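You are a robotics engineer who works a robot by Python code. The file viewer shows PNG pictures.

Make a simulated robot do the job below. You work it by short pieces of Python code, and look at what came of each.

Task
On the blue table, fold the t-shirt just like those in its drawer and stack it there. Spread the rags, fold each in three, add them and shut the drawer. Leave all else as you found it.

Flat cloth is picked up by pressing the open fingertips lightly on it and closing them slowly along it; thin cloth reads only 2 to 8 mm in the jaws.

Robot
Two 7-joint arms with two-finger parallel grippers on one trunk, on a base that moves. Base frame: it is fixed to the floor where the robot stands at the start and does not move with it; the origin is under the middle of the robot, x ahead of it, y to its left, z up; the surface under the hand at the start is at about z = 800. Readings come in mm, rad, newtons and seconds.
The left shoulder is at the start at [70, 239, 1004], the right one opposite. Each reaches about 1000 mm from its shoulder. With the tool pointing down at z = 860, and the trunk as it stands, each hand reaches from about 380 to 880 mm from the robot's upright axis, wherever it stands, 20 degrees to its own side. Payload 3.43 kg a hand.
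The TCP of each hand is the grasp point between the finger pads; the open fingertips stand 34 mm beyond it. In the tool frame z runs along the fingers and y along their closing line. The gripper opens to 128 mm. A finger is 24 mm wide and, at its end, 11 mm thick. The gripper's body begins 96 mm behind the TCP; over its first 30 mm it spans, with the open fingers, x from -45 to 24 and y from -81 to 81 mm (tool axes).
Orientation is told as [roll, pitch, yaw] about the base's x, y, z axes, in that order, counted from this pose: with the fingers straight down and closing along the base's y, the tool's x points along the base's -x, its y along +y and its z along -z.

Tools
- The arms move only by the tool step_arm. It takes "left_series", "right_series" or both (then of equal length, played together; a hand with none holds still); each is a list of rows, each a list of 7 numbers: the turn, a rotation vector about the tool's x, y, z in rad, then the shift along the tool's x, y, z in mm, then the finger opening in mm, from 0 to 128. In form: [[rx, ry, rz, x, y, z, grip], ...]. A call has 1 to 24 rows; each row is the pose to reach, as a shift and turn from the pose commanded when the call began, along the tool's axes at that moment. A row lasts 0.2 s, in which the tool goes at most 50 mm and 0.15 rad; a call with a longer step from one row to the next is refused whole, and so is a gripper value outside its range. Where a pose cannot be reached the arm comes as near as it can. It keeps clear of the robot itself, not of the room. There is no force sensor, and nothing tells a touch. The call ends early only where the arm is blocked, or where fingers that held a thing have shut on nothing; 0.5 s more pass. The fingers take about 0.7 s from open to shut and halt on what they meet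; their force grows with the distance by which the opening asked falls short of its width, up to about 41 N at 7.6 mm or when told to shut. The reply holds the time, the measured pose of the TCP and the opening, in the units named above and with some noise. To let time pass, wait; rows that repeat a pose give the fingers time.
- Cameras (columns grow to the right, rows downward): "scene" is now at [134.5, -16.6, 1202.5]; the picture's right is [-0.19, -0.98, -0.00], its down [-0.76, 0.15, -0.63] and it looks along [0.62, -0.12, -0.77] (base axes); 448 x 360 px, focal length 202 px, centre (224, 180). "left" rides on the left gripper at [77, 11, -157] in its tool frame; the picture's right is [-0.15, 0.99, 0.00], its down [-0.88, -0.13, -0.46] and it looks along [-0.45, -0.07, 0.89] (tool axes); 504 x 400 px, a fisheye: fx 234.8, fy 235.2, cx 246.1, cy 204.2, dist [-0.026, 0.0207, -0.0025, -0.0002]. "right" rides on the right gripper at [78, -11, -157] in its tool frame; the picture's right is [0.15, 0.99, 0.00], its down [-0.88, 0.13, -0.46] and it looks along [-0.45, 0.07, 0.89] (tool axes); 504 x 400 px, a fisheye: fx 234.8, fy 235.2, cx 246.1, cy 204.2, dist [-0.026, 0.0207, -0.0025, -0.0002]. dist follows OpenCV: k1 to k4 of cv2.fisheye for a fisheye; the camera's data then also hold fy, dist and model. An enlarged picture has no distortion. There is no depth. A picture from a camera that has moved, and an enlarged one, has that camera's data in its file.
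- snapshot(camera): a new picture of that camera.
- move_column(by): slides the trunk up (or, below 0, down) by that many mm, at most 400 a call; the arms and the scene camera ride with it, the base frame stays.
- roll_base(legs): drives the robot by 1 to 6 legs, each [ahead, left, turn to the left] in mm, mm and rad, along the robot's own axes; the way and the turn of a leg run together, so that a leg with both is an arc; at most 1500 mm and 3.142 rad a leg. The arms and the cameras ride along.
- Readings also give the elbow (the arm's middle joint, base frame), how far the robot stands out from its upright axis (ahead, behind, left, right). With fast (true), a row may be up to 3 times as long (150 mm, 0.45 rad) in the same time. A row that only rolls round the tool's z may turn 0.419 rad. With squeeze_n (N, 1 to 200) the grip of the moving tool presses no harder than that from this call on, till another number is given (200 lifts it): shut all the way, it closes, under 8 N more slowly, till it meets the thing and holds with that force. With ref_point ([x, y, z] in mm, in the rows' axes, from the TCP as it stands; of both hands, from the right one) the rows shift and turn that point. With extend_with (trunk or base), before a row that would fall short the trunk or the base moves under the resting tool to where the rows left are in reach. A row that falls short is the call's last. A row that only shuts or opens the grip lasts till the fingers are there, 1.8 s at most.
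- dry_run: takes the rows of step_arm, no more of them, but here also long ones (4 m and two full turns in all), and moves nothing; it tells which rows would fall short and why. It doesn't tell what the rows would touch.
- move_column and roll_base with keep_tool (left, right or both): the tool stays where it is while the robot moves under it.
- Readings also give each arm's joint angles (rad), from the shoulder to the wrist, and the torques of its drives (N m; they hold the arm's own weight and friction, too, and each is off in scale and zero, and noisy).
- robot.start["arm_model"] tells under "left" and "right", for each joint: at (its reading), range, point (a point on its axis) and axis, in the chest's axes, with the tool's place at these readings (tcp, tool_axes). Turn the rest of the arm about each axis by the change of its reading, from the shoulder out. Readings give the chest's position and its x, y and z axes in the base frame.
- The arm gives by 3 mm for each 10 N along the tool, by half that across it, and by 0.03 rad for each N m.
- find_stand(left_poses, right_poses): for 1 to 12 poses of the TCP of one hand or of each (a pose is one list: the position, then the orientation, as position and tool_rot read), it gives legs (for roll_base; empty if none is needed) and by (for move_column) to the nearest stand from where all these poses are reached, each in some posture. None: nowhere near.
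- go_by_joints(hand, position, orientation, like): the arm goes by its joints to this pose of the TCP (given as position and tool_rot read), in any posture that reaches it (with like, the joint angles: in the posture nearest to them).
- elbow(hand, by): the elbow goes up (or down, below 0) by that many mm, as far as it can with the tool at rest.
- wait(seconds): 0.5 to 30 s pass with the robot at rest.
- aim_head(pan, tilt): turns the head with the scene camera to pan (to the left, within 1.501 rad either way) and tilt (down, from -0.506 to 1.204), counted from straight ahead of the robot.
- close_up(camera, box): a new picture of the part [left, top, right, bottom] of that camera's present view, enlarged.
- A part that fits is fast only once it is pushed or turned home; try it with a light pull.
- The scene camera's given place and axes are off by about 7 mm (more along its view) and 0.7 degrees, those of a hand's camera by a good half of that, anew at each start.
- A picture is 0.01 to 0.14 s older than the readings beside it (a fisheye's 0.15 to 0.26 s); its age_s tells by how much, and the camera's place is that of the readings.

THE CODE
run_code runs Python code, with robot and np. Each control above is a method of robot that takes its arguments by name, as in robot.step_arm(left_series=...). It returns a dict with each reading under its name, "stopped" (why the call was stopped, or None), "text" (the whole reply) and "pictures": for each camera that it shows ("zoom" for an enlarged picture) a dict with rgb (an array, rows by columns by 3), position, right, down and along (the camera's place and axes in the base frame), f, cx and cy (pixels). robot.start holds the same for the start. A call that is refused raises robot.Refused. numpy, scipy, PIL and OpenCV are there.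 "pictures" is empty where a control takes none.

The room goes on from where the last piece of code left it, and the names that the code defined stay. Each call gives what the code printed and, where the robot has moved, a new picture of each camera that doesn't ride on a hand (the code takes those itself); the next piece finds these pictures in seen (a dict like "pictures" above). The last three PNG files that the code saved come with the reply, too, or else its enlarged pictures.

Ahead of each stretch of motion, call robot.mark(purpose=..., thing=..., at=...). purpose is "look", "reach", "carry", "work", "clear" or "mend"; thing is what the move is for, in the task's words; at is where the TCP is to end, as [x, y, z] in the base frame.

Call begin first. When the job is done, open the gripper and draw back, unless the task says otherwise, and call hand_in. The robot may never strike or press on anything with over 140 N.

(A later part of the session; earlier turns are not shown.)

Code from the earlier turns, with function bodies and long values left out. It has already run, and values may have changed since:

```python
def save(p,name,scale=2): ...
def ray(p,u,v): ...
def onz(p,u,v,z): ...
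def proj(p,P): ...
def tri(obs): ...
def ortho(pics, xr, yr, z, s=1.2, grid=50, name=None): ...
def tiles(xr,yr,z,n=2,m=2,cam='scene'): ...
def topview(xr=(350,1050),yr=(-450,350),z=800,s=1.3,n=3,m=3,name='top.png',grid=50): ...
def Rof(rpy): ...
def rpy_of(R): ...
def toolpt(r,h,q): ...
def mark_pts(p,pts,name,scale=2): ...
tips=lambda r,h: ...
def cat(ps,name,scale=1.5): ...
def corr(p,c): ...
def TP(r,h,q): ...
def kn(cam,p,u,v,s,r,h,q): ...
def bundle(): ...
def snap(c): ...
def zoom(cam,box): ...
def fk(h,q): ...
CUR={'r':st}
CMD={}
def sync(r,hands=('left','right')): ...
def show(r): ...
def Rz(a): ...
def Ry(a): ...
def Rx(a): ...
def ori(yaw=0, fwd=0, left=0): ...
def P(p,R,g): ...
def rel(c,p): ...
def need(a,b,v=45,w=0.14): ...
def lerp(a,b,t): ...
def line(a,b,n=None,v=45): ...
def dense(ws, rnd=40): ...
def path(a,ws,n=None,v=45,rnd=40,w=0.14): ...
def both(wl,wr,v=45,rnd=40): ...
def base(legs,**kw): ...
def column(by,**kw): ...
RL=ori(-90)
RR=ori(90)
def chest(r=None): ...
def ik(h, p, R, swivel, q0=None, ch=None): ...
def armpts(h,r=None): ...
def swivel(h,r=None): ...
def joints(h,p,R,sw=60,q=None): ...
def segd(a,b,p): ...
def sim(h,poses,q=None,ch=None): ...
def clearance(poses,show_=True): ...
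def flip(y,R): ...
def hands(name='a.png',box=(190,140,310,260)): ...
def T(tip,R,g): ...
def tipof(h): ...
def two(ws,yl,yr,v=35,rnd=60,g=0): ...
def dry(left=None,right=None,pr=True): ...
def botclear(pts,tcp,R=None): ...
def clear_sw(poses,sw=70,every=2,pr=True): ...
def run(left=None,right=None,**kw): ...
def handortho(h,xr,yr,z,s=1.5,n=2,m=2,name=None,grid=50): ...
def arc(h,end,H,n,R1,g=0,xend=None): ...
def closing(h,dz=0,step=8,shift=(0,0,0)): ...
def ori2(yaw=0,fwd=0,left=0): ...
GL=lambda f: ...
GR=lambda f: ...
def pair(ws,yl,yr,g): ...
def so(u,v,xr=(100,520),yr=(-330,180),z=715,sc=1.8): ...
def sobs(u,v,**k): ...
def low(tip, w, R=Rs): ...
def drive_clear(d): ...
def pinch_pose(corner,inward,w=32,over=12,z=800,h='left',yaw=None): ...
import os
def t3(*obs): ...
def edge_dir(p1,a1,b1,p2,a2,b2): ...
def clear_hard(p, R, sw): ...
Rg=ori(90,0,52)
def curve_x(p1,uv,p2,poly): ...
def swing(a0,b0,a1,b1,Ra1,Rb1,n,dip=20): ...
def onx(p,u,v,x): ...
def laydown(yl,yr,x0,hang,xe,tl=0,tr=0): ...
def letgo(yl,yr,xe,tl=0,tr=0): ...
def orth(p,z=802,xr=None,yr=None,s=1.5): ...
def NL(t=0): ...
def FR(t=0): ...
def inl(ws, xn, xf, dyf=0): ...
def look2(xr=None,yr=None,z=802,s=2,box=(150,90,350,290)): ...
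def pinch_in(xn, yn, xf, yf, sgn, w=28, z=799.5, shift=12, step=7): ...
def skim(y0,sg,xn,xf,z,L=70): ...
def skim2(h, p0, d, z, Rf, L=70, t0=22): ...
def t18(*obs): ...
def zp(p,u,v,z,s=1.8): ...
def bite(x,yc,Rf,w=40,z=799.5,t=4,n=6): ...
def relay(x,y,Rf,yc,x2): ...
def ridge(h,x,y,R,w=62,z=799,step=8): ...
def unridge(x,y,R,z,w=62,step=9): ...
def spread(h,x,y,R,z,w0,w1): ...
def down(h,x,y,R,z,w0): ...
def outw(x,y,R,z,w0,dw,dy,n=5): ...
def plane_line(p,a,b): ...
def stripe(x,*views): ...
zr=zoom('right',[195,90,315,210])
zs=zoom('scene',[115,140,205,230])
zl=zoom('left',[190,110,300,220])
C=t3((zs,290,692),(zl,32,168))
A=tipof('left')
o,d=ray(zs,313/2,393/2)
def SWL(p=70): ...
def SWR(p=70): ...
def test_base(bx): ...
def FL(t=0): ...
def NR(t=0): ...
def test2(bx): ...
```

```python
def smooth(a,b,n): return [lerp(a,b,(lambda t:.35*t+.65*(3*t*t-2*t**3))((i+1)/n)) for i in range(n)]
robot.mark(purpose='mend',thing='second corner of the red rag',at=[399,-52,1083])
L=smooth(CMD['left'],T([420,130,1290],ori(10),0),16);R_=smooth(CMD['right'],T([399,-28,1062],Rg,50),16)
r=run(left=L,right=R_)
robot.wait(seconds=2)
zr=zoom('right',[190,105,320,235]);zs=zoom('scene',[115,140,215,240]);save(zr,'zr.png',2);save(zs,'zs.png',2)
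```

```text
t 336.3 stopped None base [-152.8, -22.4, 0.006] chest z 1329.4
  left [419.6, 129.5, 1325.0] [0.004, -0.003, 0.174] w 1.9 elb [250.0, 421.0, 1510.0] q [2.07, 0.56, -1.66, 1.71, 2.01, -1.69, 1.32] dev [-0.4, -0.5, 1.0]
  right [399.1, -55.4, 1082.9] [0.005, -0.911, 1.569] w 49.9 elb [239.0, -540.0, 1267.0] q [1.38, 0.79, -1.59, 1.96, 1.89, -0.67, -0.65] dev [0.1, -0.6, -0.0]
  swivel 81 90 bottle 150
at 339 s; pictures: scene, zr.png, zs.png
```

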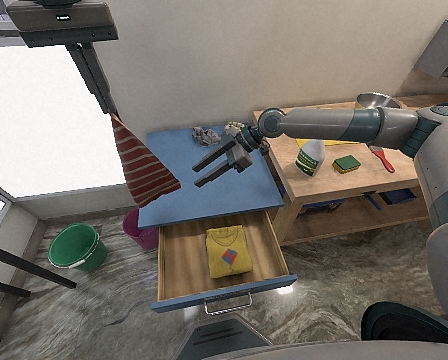

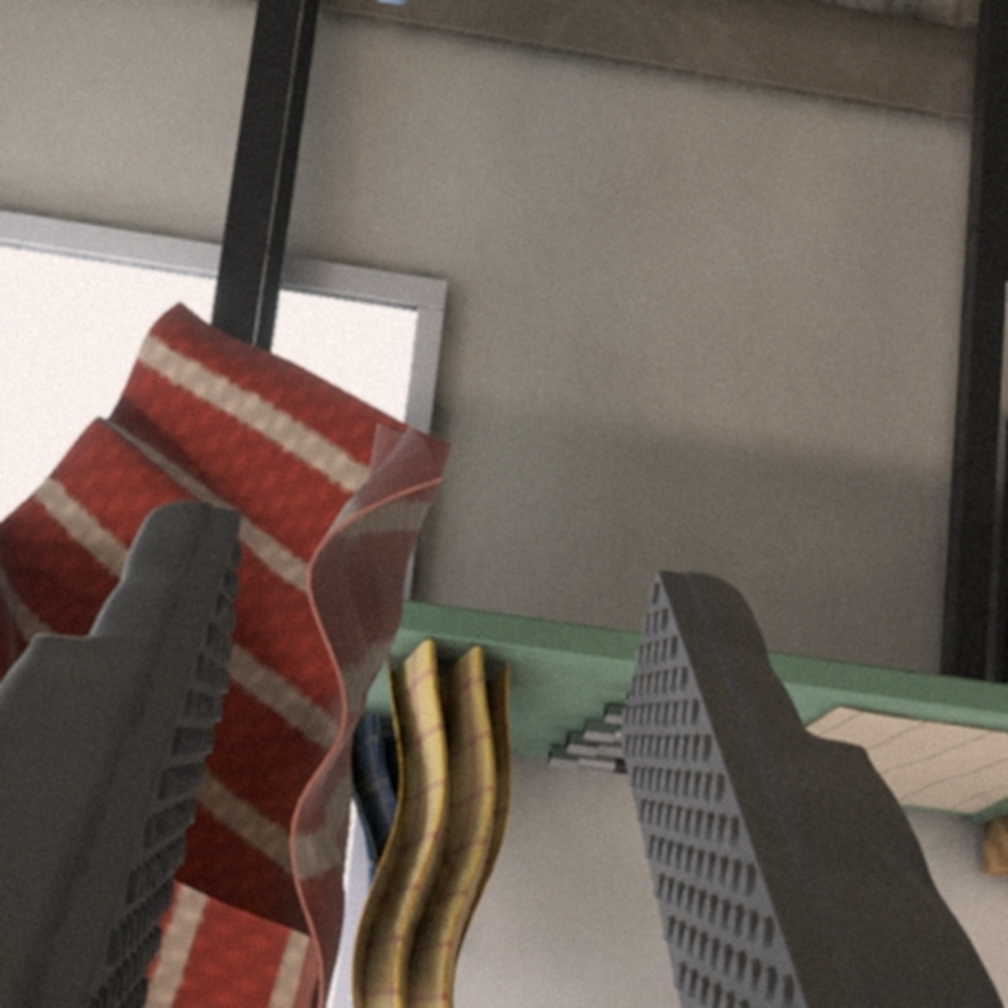

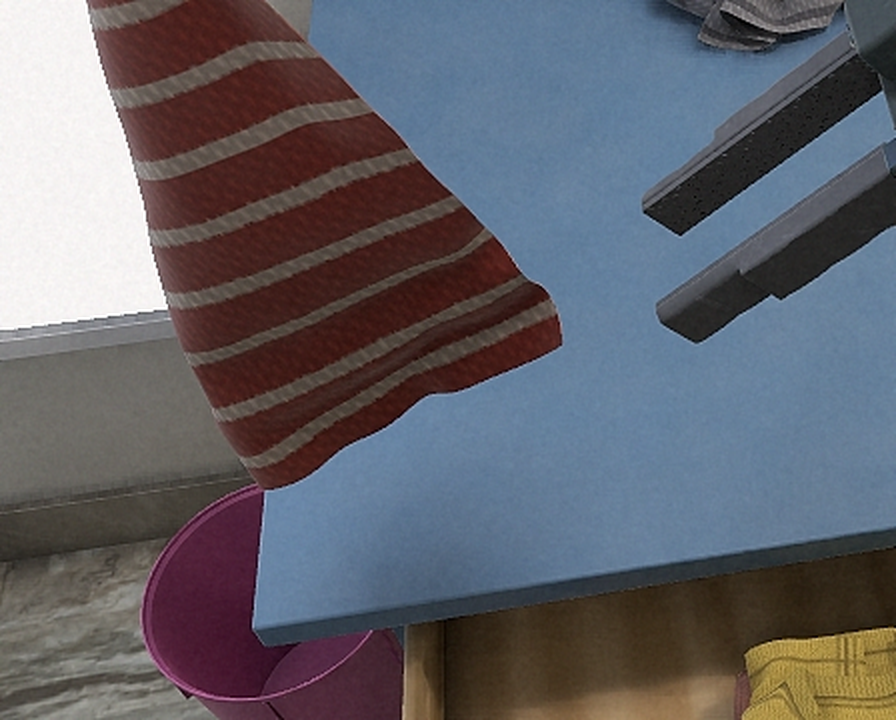

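```python
zr2=zoom('right',[190,105,320,235]);print('moved',np.abs(zr2['rgb'].astype(int)-zr['rgb']).mean())
C=t3((zr,443,480),(zs,562,345));s1=t3((zr,345,522),(zs,553,305));s2=t3((zr,343,690),(zs,522,278));print(C,s1,s2)
tip=np.array([s1[0][0]-3,C[0][1]+27,C[0][2]+3]);print(tip)
assert abs(tip[0]-405)<20 and abs(tip[1]-50)<20 and abs(tip[2]-1025)<20
robot.mark(purpose='mend',thing='second corner of the red rag',at=list(T(tip,Rg,0)[0]))
R_=line(CMD['right'],T(tip,Rg,44),4)+[T(tip,Rg,26),T(tip,Rg,10),T(tip,Rg,0),T(tip,Rg,0)]
r=run(right=R_)
zr=zoom('right',[190,115,320,245]);zs=zoom('scene',[115,140,215,240]);cat([zr,zs],'zr.png',1.6)
```

```text
moved 4.834495989753926
(array([ 396.5,   21.5, 1023.3]), [1.2, 1.2]) (array([ 411.5,   22.8, 1032.5]), [0.5, 0.5]) (array([ 408.3,   31.9, 1057.1]), [0.7, 0.7])
[ 408.5   48.5 1026.3]
t 341.2 stopped None base [-152.8, -22.4, 0.006] chest z 1329.0
  left [419.8, 129.8, 1324.6] [0.004, -0.002, 0.173] w 1.9 elb [250.0, 421.0, 1510.0] q [2.07, 0.56, -1.66, 1.71, 2.01, -1.69, 1.32] dev [-0.2, -0.2, 0.6]
  right [408.6, 21.8, 1047.8] [-0.002, -0.909, 1.574] w 1.9 elb [282.0, -476.0, 1249.0] q [1.36, 0.61, -1.65, 1.87, 1.74, -0.58, -0.52] dev [0.1, 0.1, 0.6]
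  swivel 81 89 bottle 145
at 341 s; pictures: scene, zr.png
```

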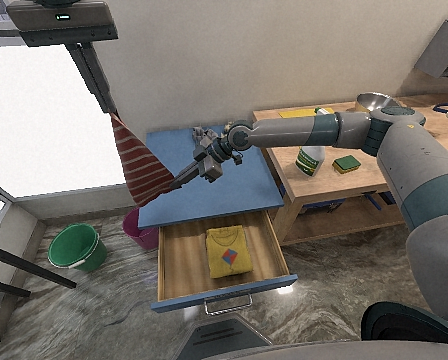

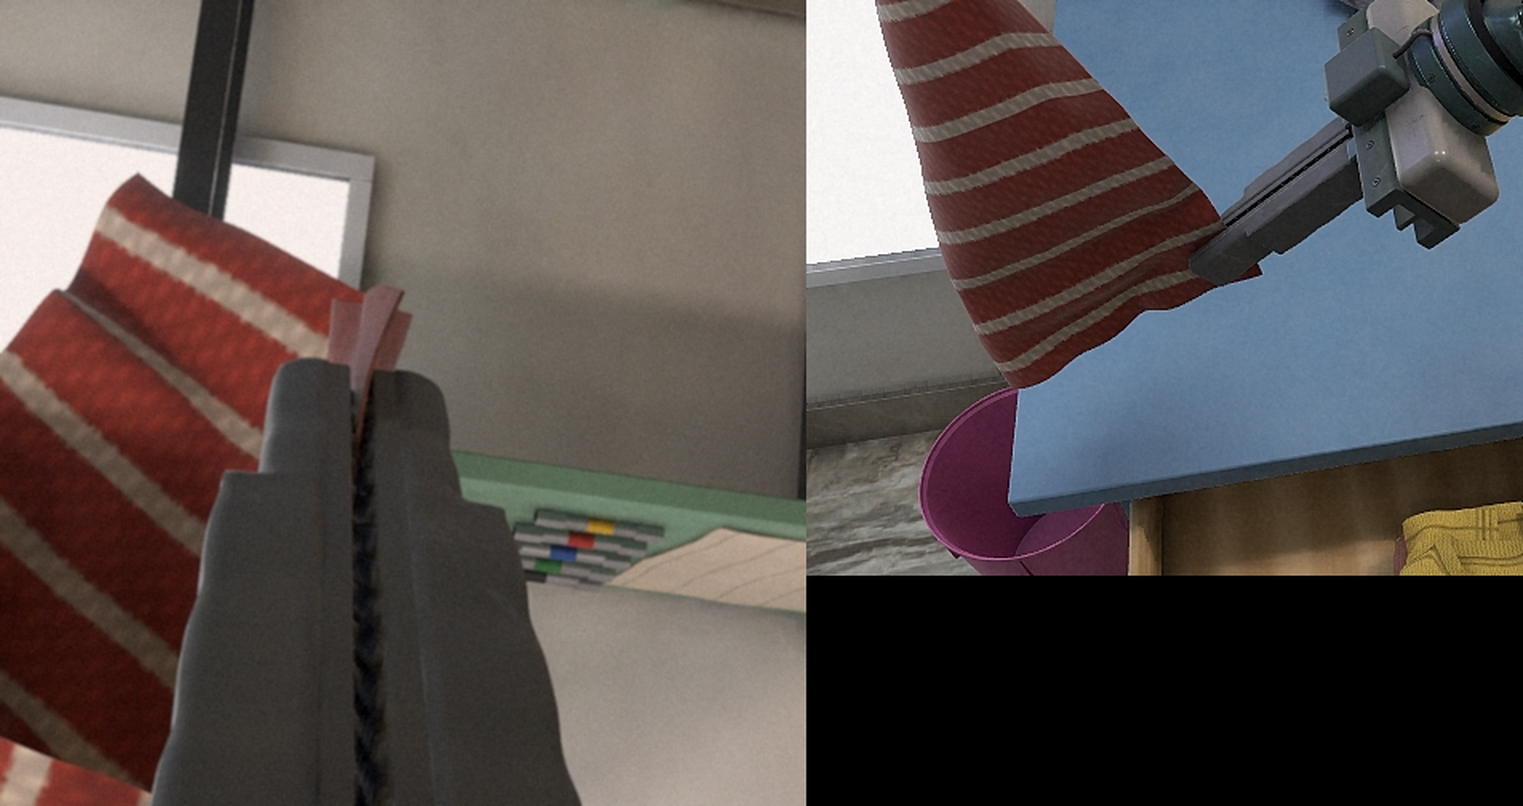

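```python
print(drive_clear([135,0,0]))
robot.mark(purpose='mend',thing='spread the red rag again',at=[712,-125,1080])
r=base([[135,0,-0.004]])
a0,b0=tipof('left'),tipof('right')
L,R_=swing(a0,b0,np.array([712,-125,1050.]),np.array([440,-125,1050.]),ori(0),ori(0,-8),16)
def laydown_y(xl,xr,y0,hang,ye,Rl,Rr,tmax=24):
    ws=[(y0,800+hang+5,0),(y0+40,800+hang-32,.25),((y0+ye)/2+15,800+hang*0.42,.7),(ye-22,820,.95),(ye,811,1)]
    return [T([xl,y,z],Rl(-tmax*t),0) for y,z,t in ws],[T([xr,y,z],Rr(-tmax*t),0) for y,z,t in ws]
l2,r2=laydown_y(712,440,-125,225,122,lambda t:ori(0,0,t),lambda t:ori(0,-8,t))
dry(L[1::2]+l2,R_[1::2]+r2);print([clear_hard(p[0],p[1],92)[0] for p in R_[::2]+r2])
```

```text
64.77768020027429
t 343.6 stopped None base [-17.0, -22.3, -0.0] chest z 1329.0
  left [556.8, 127.8, 1323.6] [0.005, 0.0, 0.169] w 1.9 elb [387.0, 419.0, 1508.9] q [2.07, 0.56, -1.66, 1.71, 2.01, -1.69, 1.32] dev [0.0, 0.0, 0.0]
  right [544.3, 20.2, 1046.7] [0.0, -0.909, 1.567] w 1.9 elb [415.0, -477.0, 1249.0] q [1.36, 0.61, -1.65, 1.87, 1.74, -0.58, -0.52] dev [0.0, 0.0, 0.0]
DRY every row is in reach
[55, 61, 69, 78, 88, 99, 108, 114, 104, 106, 193, 317, 350]
at 344 s; pictures: scene
```

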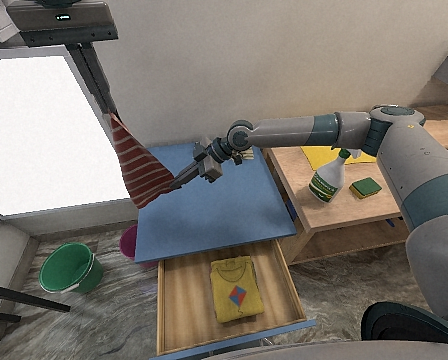

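```python
L,R_=swing(a0,b0,np.array([712,-120,1075.]),np.array([440,-120,1075.]),ori(0),ori(0,-8),17)
r=run(left=L,right=R_)
robot.wait(seconds=0.8)
zs=zoom('scene',[170,130,310,280]);save(zs,'zs.png',1.6);hands('h.png',(150,70,350,270))
```

```text
t 351.6 stopped None base [-17.1, -22.3, -0.0] chest z 1329.1
  left [709.9, -121.9, 1109.7] [0.0, 0.0, 0.002] w 1.9 elb [470.0, 124.0, 1365.0] q [1.67, -0.15, -1.76, 0.77, 1.78, -1.5, 0.9] dev [-2.1, -1.9, 0.7]
  right [444.2, -121.7, 1110.2] [0.007, 0.136, 0.0] w 1.9 elb [430.0, -453.0, 1398.0] q [1.76, 0.54, -1.76, 2.11, 1.8, -1.41, 1.53] dev [-0.5, -1.7, 1.5]
  swivel 77 79 bottle 199
at 353 s; pictures: scene, zs.png, h.png
```

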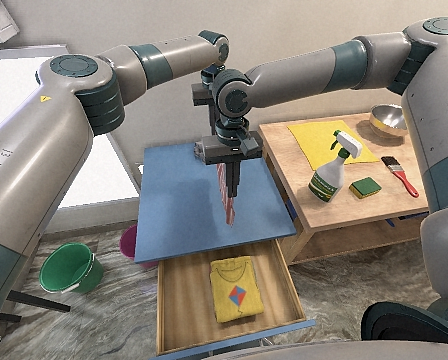

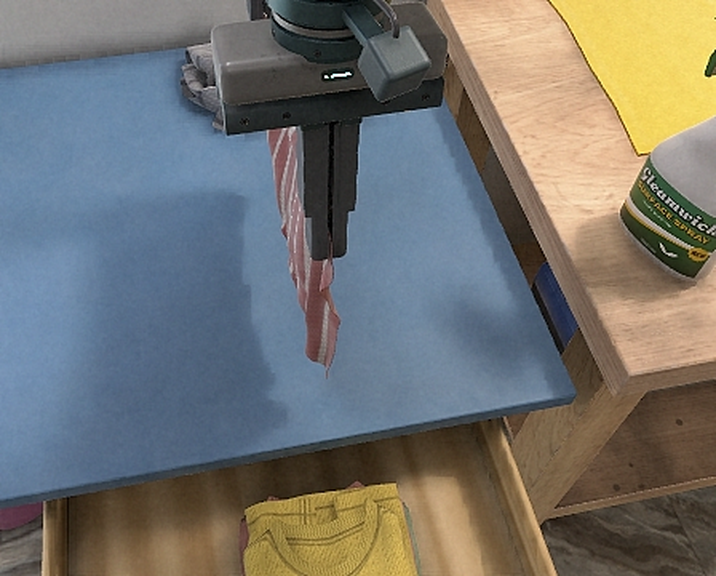

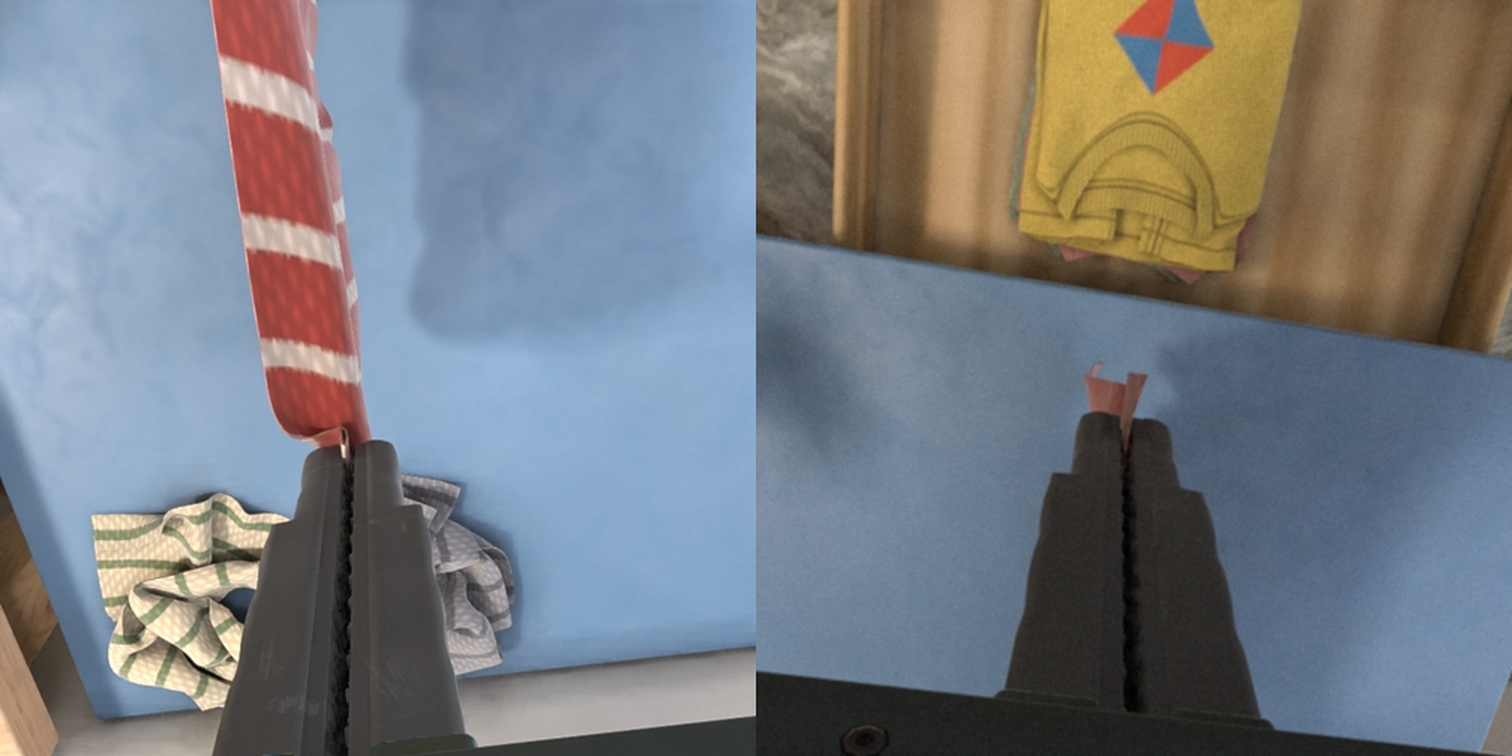

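```python
RLf=lambda t:ori(0,0,t);RRf=lambda t:ori(0,-8*abs(1-abs(t)/40),t)
l2,r2=laydown_y(717,446,-118,215,118,RLf,RRf)
S=both(l2,r2,v=26,rnd=40)
def sweep_y(x,ye,Rf,tmax=24):
    return [T([x,ye+s,z],Rf(-tmax*f),g) for s,z,f,g in [(6,811,.85,14),(14,809,.65,24),(32,807,.45,26),(54,806,.3,26),(62,826,.2,26),(52,862,.1,28)]]
S['left']+=sweep_y(717,118,RLf);S['right']+=sweep_y(446,118,RRf)
robot.mark(purpose='mend',thing='spread the red rag again',at=[717,170,896])
r=run(**S)
zs=zoom('scene',[130,150,290,290]);save(zs,'zs.png',2)
pl=snap('left');pr=snap('right');o=[orth(p,801.5,(390,790),(-170,230),1.5) for p in (pl,pr,zs)];os.remove('_o.png');cat(o,'o.png',1)
```

```text
t 358.8 stopped None base [-17.1, -22.3, -0.0] chest z 1329.1
  left [716.2, 170.3, 898.1] [-0.042, 0.0, 0.0] w 27.0 elb [452.0, 360.0, 1258.0] q [1.42, 0.41, -1.85, 1.11, 1.62, -1.18, 0.7] dev [-0.8, -1.1, 2.1]
  right [449.5, 169.9, 896.4] [-0.042, 0.129, -0.004] w 26.7 elb [452.0, -148.0, 1219.0] q [1.32, -0.19, -1.81, 1.36, 1.49, -1.37, 1.57] dev [-0.9, -1.5, 0.7]
  swivel 77 89 bottle 286
at 359 s; pictures: scene, zs.png, o.png
```

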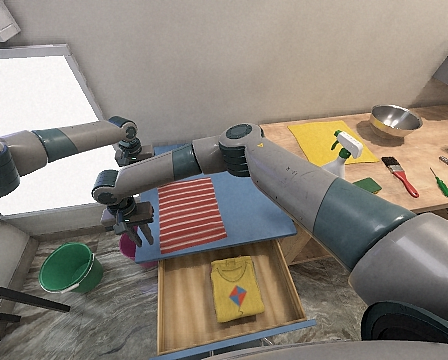

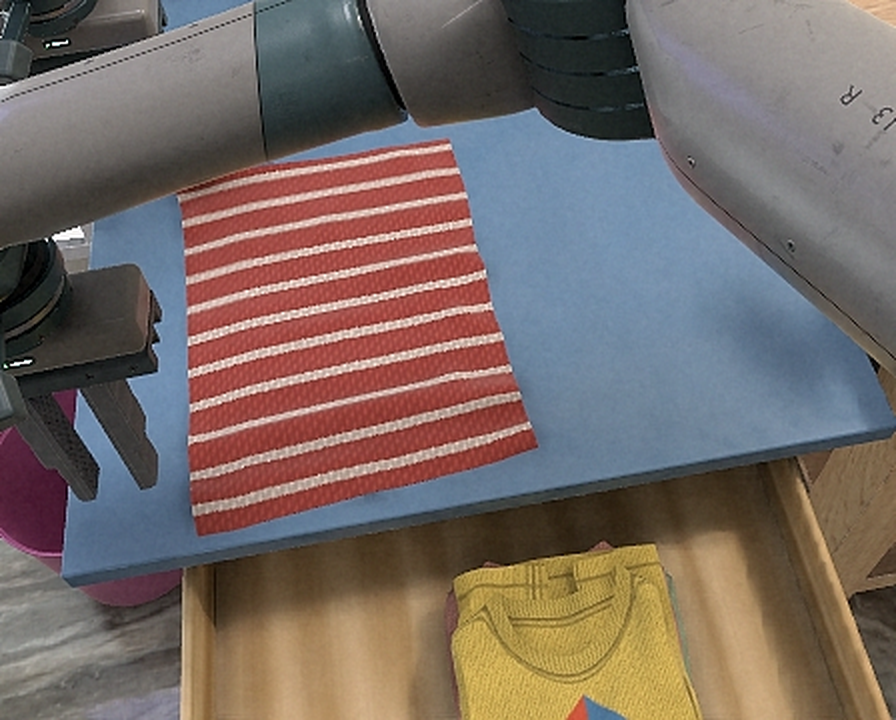

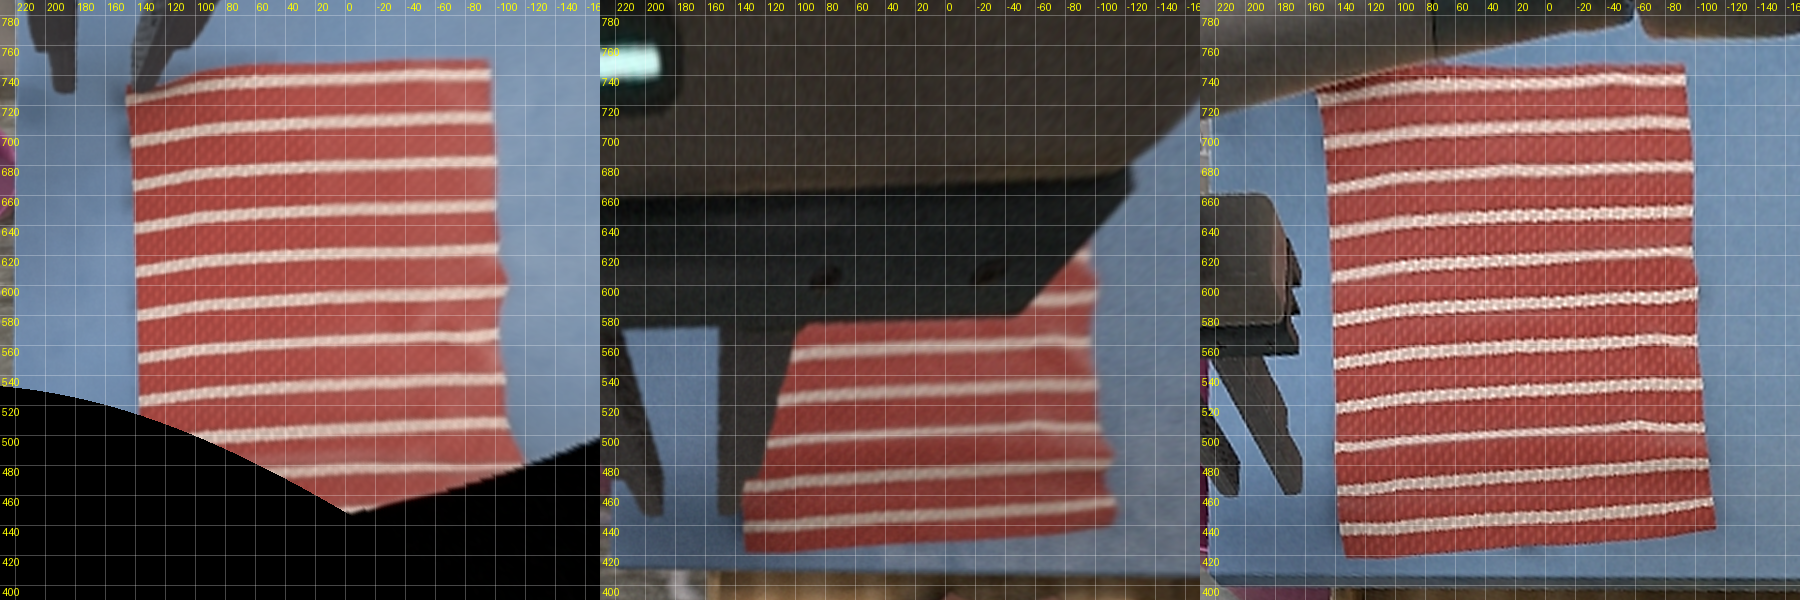

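```python
def RLy(a,f=0): return Rz(a)@ori(-90,f)
def RRy(a,f=0): return Rz(a)@ori(90,f)
def dirv(a): return np.array([np.cos(np.radians(a)),np.sin(np.radians(a)),0])
def pinch_rows(c,R,inw,w=36,z=798.5,n=6,sh=None):
    c=np.array([c[0],c[1],z]);sh=w/2-5 if sh is None else sh
    s=[T(c+[0,0,10],R,w),T(c,R,w),T(c,R,w)]
    s+=[T(c+inw*sh*min(1,(i+.7)/n),R,w*(1-(i+1)/n)) for i in range(n)]
    return s+[T(c+inw*sh,R,0)]
A=4
wl=[T([640,165,872],ori(-20),32),T([447,112,830],RLy(A),36)];wr=[T([455,20,872],ori(55),32),T([462,-88,830],RRy(A),36)]
S=both(wl,wr,v=42,rnd=80);print(len(S['left']),[int(np.linalg.norm(l[0]-q[0])) for l,q in zip(S['left'],S['right'])])
S['left']+=pinch_rows((447,112),RLy(A),dirv(A));S['right']+=pinch_rows((462,-88),RRy(A),dirv(A))
robot.mark(purpose='reach',thing='near edge of the red rag',at=[460,113,833])
r=run(**S)
hands('p.png',(170,120,330,280))
```

```text
12 [239, 214, 194, 178, 165, 157, 154, 155, 160, 170, 184, 200]
t 363.6 stopped None base [-17.2, -22.3, -0.0] chest z 1329.2
  left [457.8, 110.4, 835.8] [0.003, -0.004, -1.504] w 2.2 elb [433.0, 400.0, 1248.0] q [1.4, 0.5, -2.12, 1.95, 1.15, -1.06, 0.1] dev [-2.2, -2.5, 3.3]
  right [472.8, -89.0, 835.1] [-0.002, 0.0, 1.644] w 2.2 elb [456.0, -381.0, 1244.0] q [1.4, 0.35, -2.1, 1.85, 1.22, -1.07, -0.01] dev [-2.2, -1.9, 2.6]
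  swivel 70 71 bottle 99
at 364 s; pictures: scene, p.png
```

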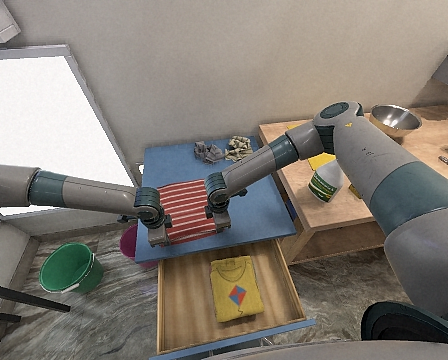

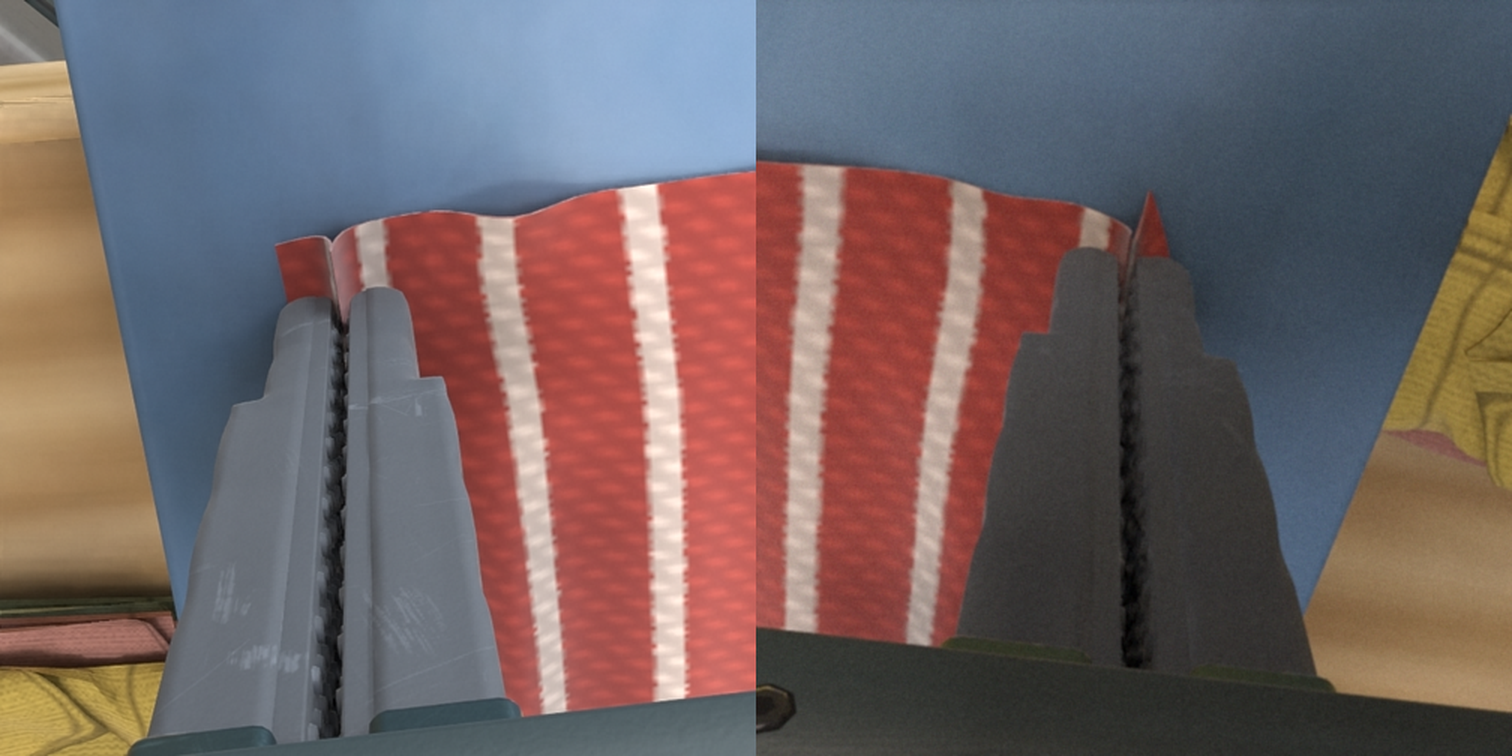

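```python
robot.mark(purpose='work',thing='fold the red rag in three',at=[570,119,845])
r=run(left=arc('left',[558,119,812],52,8,RLy(A,-22)),right=arc('right',[571,-81,812],52,8,RRy(A,-22)))
a,b=look2((470,790),(-140,180),z=803,s=2.2)
```

```text
t 366.6 stopped None base [-17.1, -22.3, -0.0] chest z 1329.7
  left [571.3, 120.1, 844.2] [-0.38, 0.0, -1.501] w 1.9 elb [452.0, 342.0, 1232.0] q [1.36, 0.36, -1.97, 1.24, 1.85, -1.29, -0.7] dev [0.6, 0.2, 0.7]
  right [583.6, -80.7, 844.3] [0.384, 0.002, 1.642] w 2.2 elb [466.0, -299.0, 1221.0] q [1.34, 0.16, -1.95, 1.07, 1.86, -1.36, -0.79] dev [-0.1, -0.6, 0.8]
  swivel 72 74 bottle 147
at 367 s; pictures: scene, h.png, o.png
```

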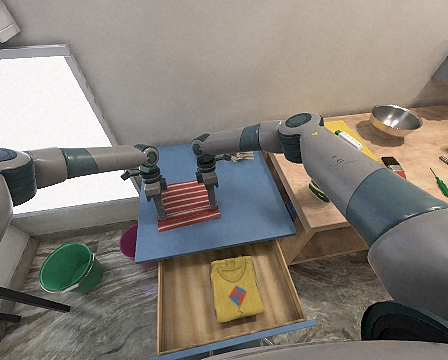

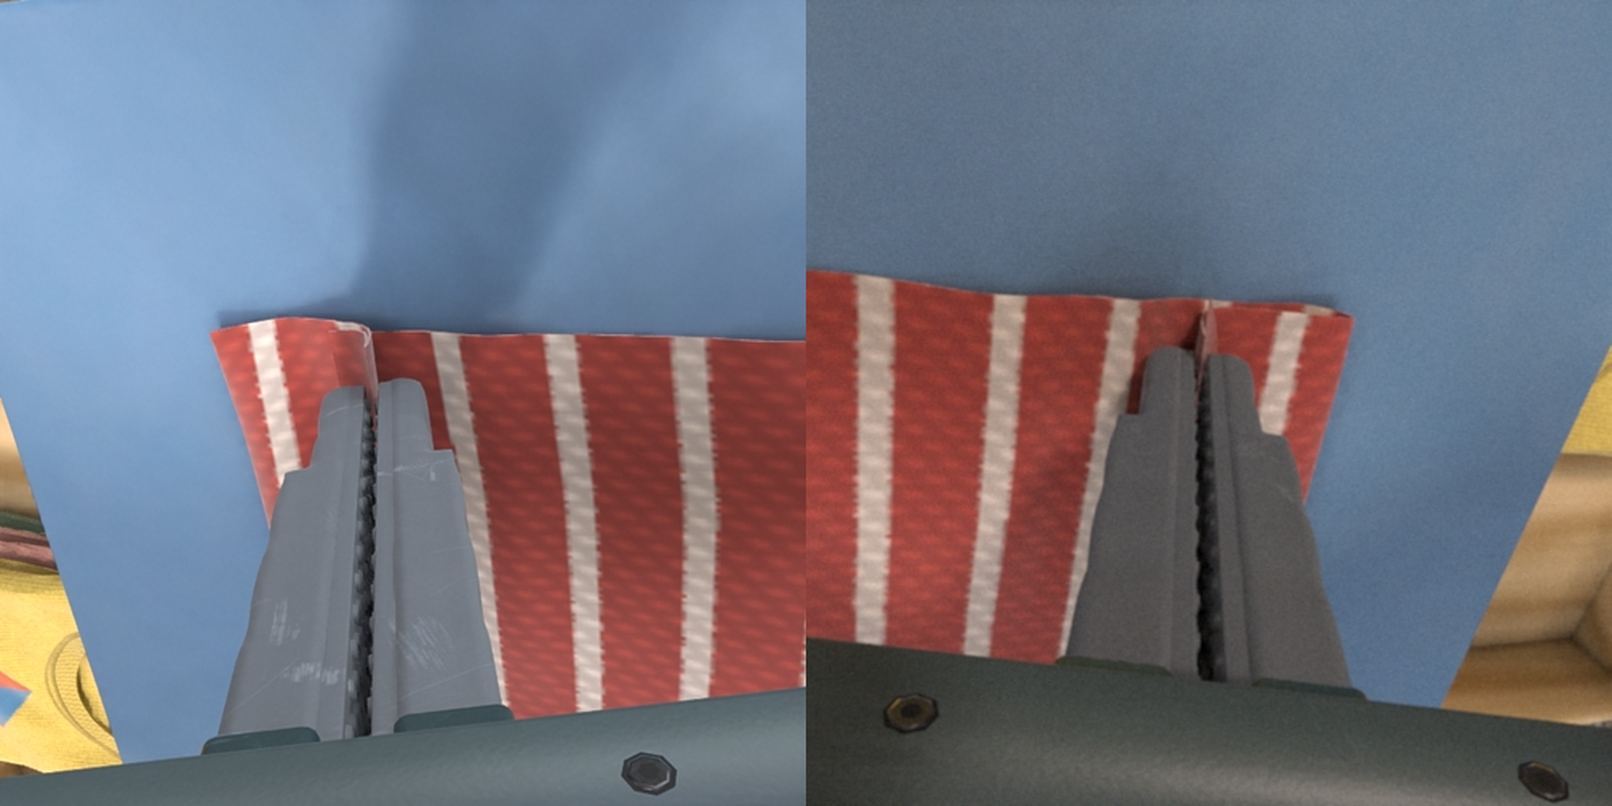

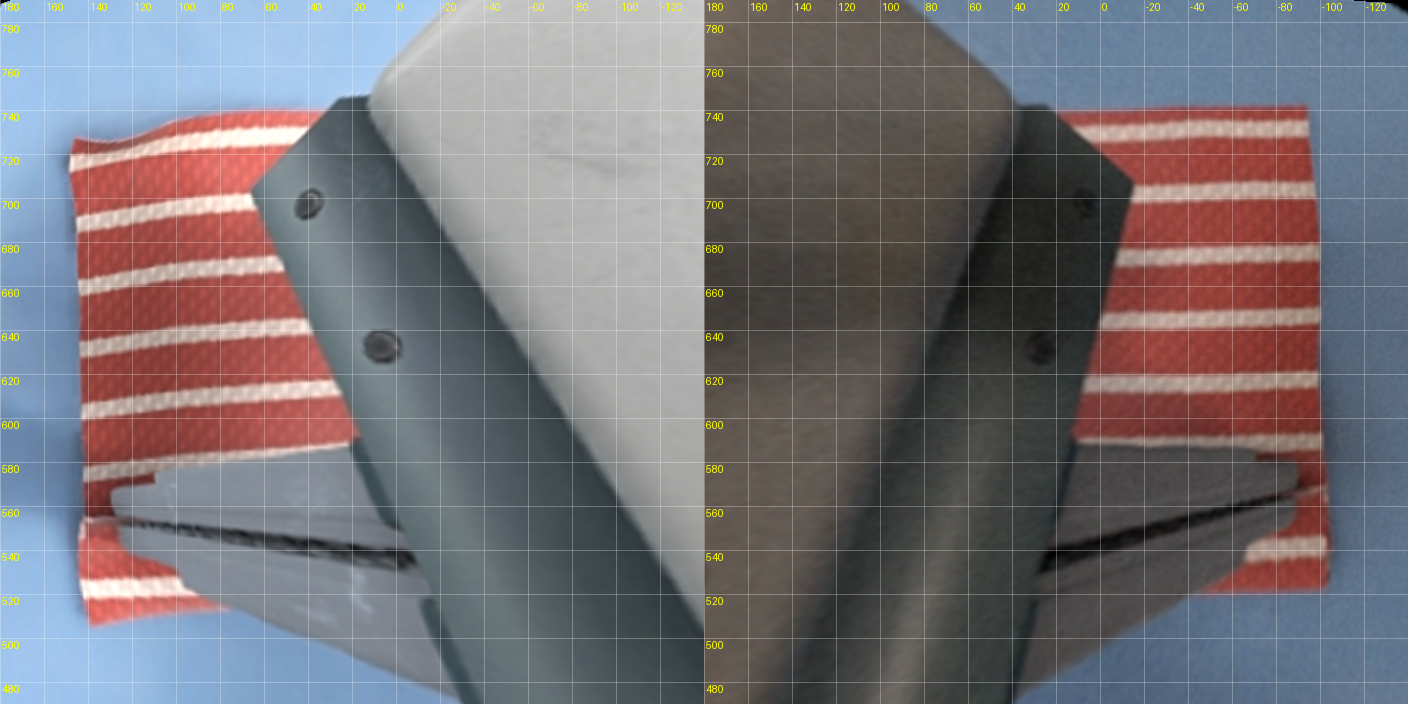

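```python
def finish_fold(h,d,adv,Rf,z=806,L=66,t0=22,zend=811,H=9):
    # Rf(t): orientation with the tips trailing by t degrees
    p=tipof(h).copy();s=[]
    if adv>0: s=[T([*(p+d*adv*.45)[:2],zend+H],Rf(t0),0),T([*(p+d*adv)[:2],zend+2],Rf(t0),0)];p=p+d*adv
    return s+[T([*(p+d*u)[:2],z+dz],Rf(t0*f),g) for u,dz,f,g in [(4,4.5,.8,12),(12,3,.55,22),(29,1.2,.3,24),(48,0,.12,24),(L,0,0,24)]]
L=finish_fold('left',dirv(A),16,lambda t:RLy(A,-t));R_=finish_fold('right',dirv(A),16,lambda t:RRy(A,-t))
L+=[T([672,124,820],RLy(A),32),T([705,124,830],RLy(A),36)];R_+=[T([685,-74,820],RRy(A),32),T([718,-73,830],RRy(A),36)]
robot.mark(purpose='work',thing='fold the red rag in three',at=[705,124,864])
r=run(left=L,right=R_)
a,b=look2((470,790),(-140,180),z=802,s=2.2)
zs=zoom('scene',[145,170,235,240]);save(zs,'zs.png',1.6)
```

```text
t 369.1 stopped None base [-17.1, -22.3, -0.0] chest z 1329.1
  left [704.9, 123.9, 864.7] [0.002, -0.002, -1.499] w 36.0 elb [464.0, 316.0, 1255.0] q [1.42, 0.3, -1.99, 1.08, 1.66, -1.09, -0.7] dev [-0.1, -0.1, 0.7]
  right [717.7, -72.9, 864.4] [0.0, 0.0, 1.642] w 36.0 elb [473.0, -270.0, 1240.0] q [1.39, 0.1, -1.96, 0.88, 1.69, -1.14, -0.85] dev [-0.3, 0.1, 0.4]
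  swivel 70 72 bottle 176
at 369 s; pictures: scene, h.png, o.png, zs.png
```

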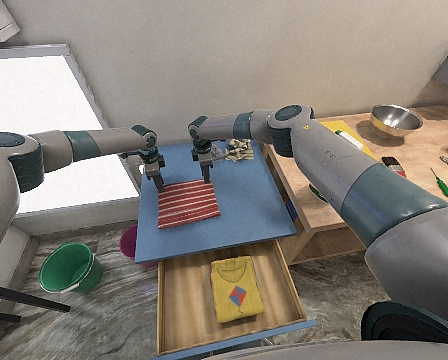

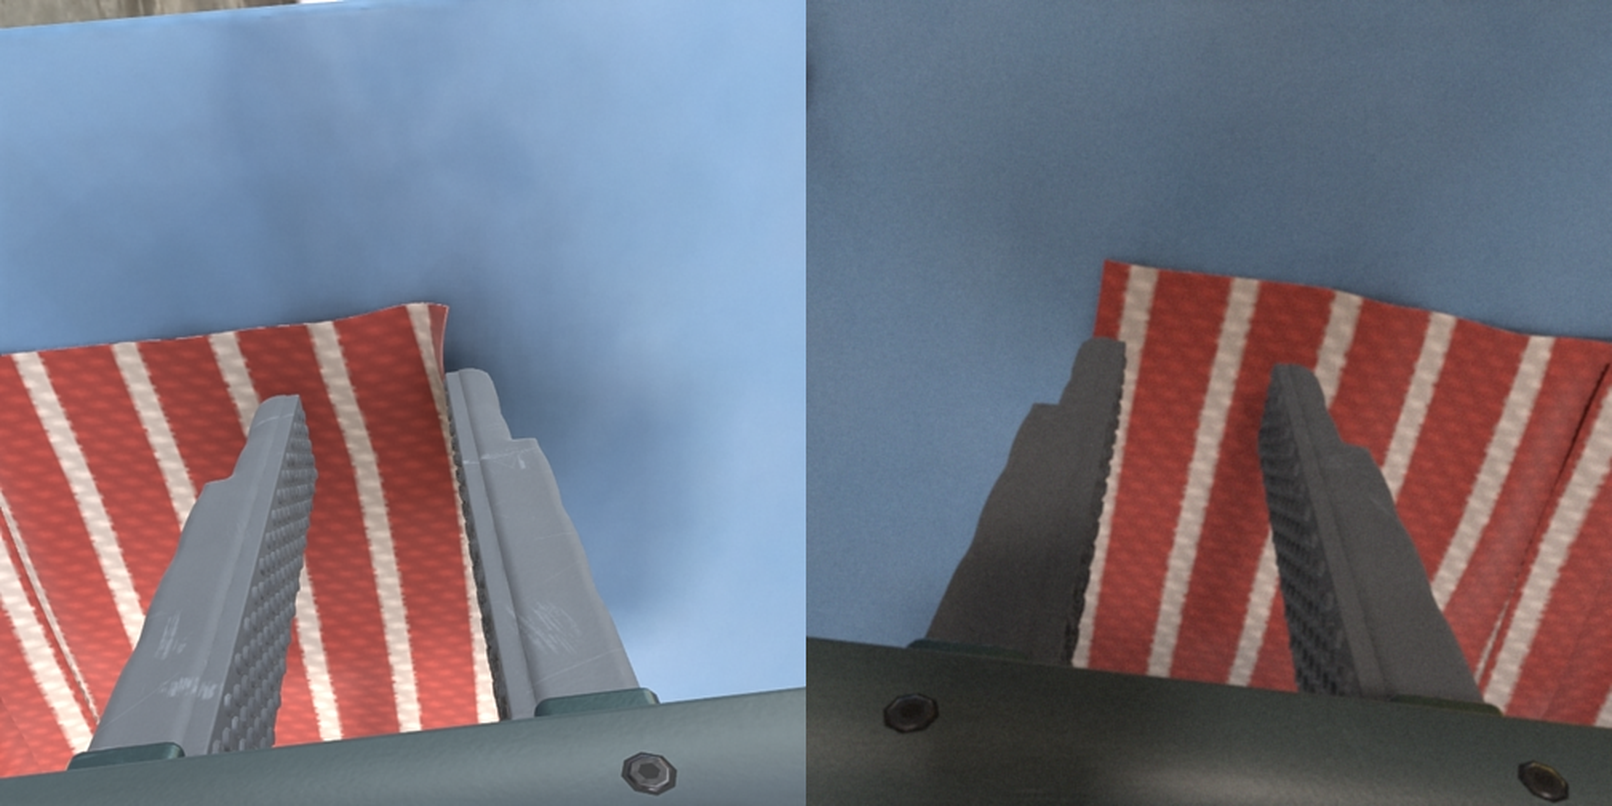

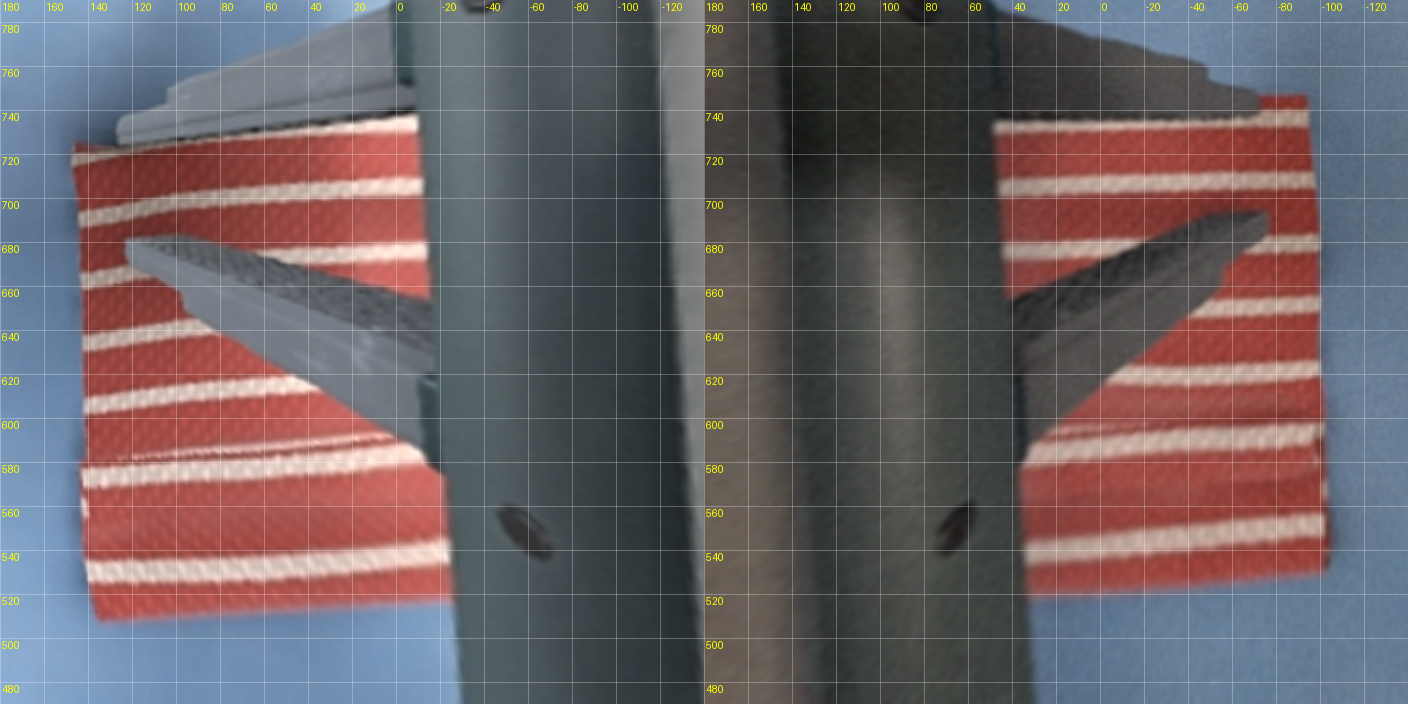

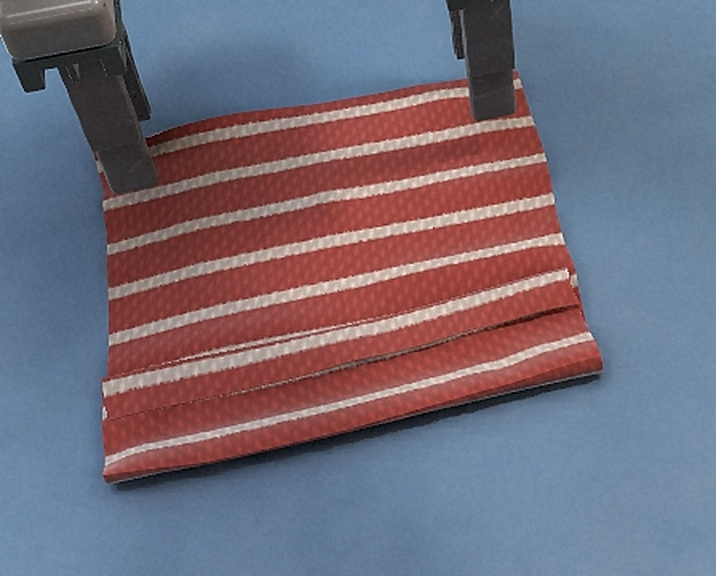

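```python
def rollout(h,pin,d,Rf,z=799.5,w0=18,w1=78,off=2.0,n=6):
    # pin: xy of the pinning finger's inner face; d: direction in which the other finger goes; Rf(t): tips lean along d by t degrees
    pin=np.array([pin[0],pin[1],0.]);out=[]
    def po(w,dz=0):
        t=np.degrees(off/(w+11));c=pin+d*w/2;return T([c[0],c[1],z+off/2+dz],Rf(t),w)
    out=path(CMD[h],[po(w0,22),po(w0,9)],v=40,rnd=20)+[po(w0),po(w0)]+[po(w) for w in np.linspace(w0,w1,n+1)[1:]]+[po(w1),po(w1,12)]
    return out
L=rollout('left',(541,116),dirv(A),lambda t:RLy(A,t));R_=rollout('right',(559,-78),dirv(A),lambda t:RRy(A,t),z=799)
L+=[T([615,120,826],RLy(A),60),T([660,123,830],RLy(A),44),T([704,124,830],RLy(A),36)];R_+=[T([632,-75,826],RRy(A),60),T([677,-74,830],RRy(A),44),T([721,-73,830],RRy(A),36)]
print(len(L),len(R_))
robot.mark(purpose='mend',thing='doubled edge of the red rag',at=[580,118,834])
r=run(left=L,right=R_)
a,b=look2((470,790),(-140,180),z=802,s=2.2)
zs=zoom('scene',[145,170,235,240]);save(zs,'zs.png',1.6)
```

```text
18 18
t 373.3 stopped None base [-17.1, -22.3, -0.0] chest z 1329.6
  left [703.6, 124.0, 865.6] [0.0, -0.002, -1.503] w 35.6 elb [464.0, 317.0, 1255.0] q [1.42, 0.3, -1.98, 1.09, 1.65, -1.1, -0.7] dev [-0.4, 0.0, 1.6]
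  right [720.3, -73.1, 865.3] [0.0, -0.002, 1.642] w 35.6 elb [473.0, -268.0, 1240.0] q [1.39, 0.09, -1.96, 0.86, 1.7, -1.14, -0.86] dev [-0.7, -0.1, 1.3]
  swivel 70 72 bottle 178
at 373 s; pictures: scene, h.png, o.png, zs.png
```

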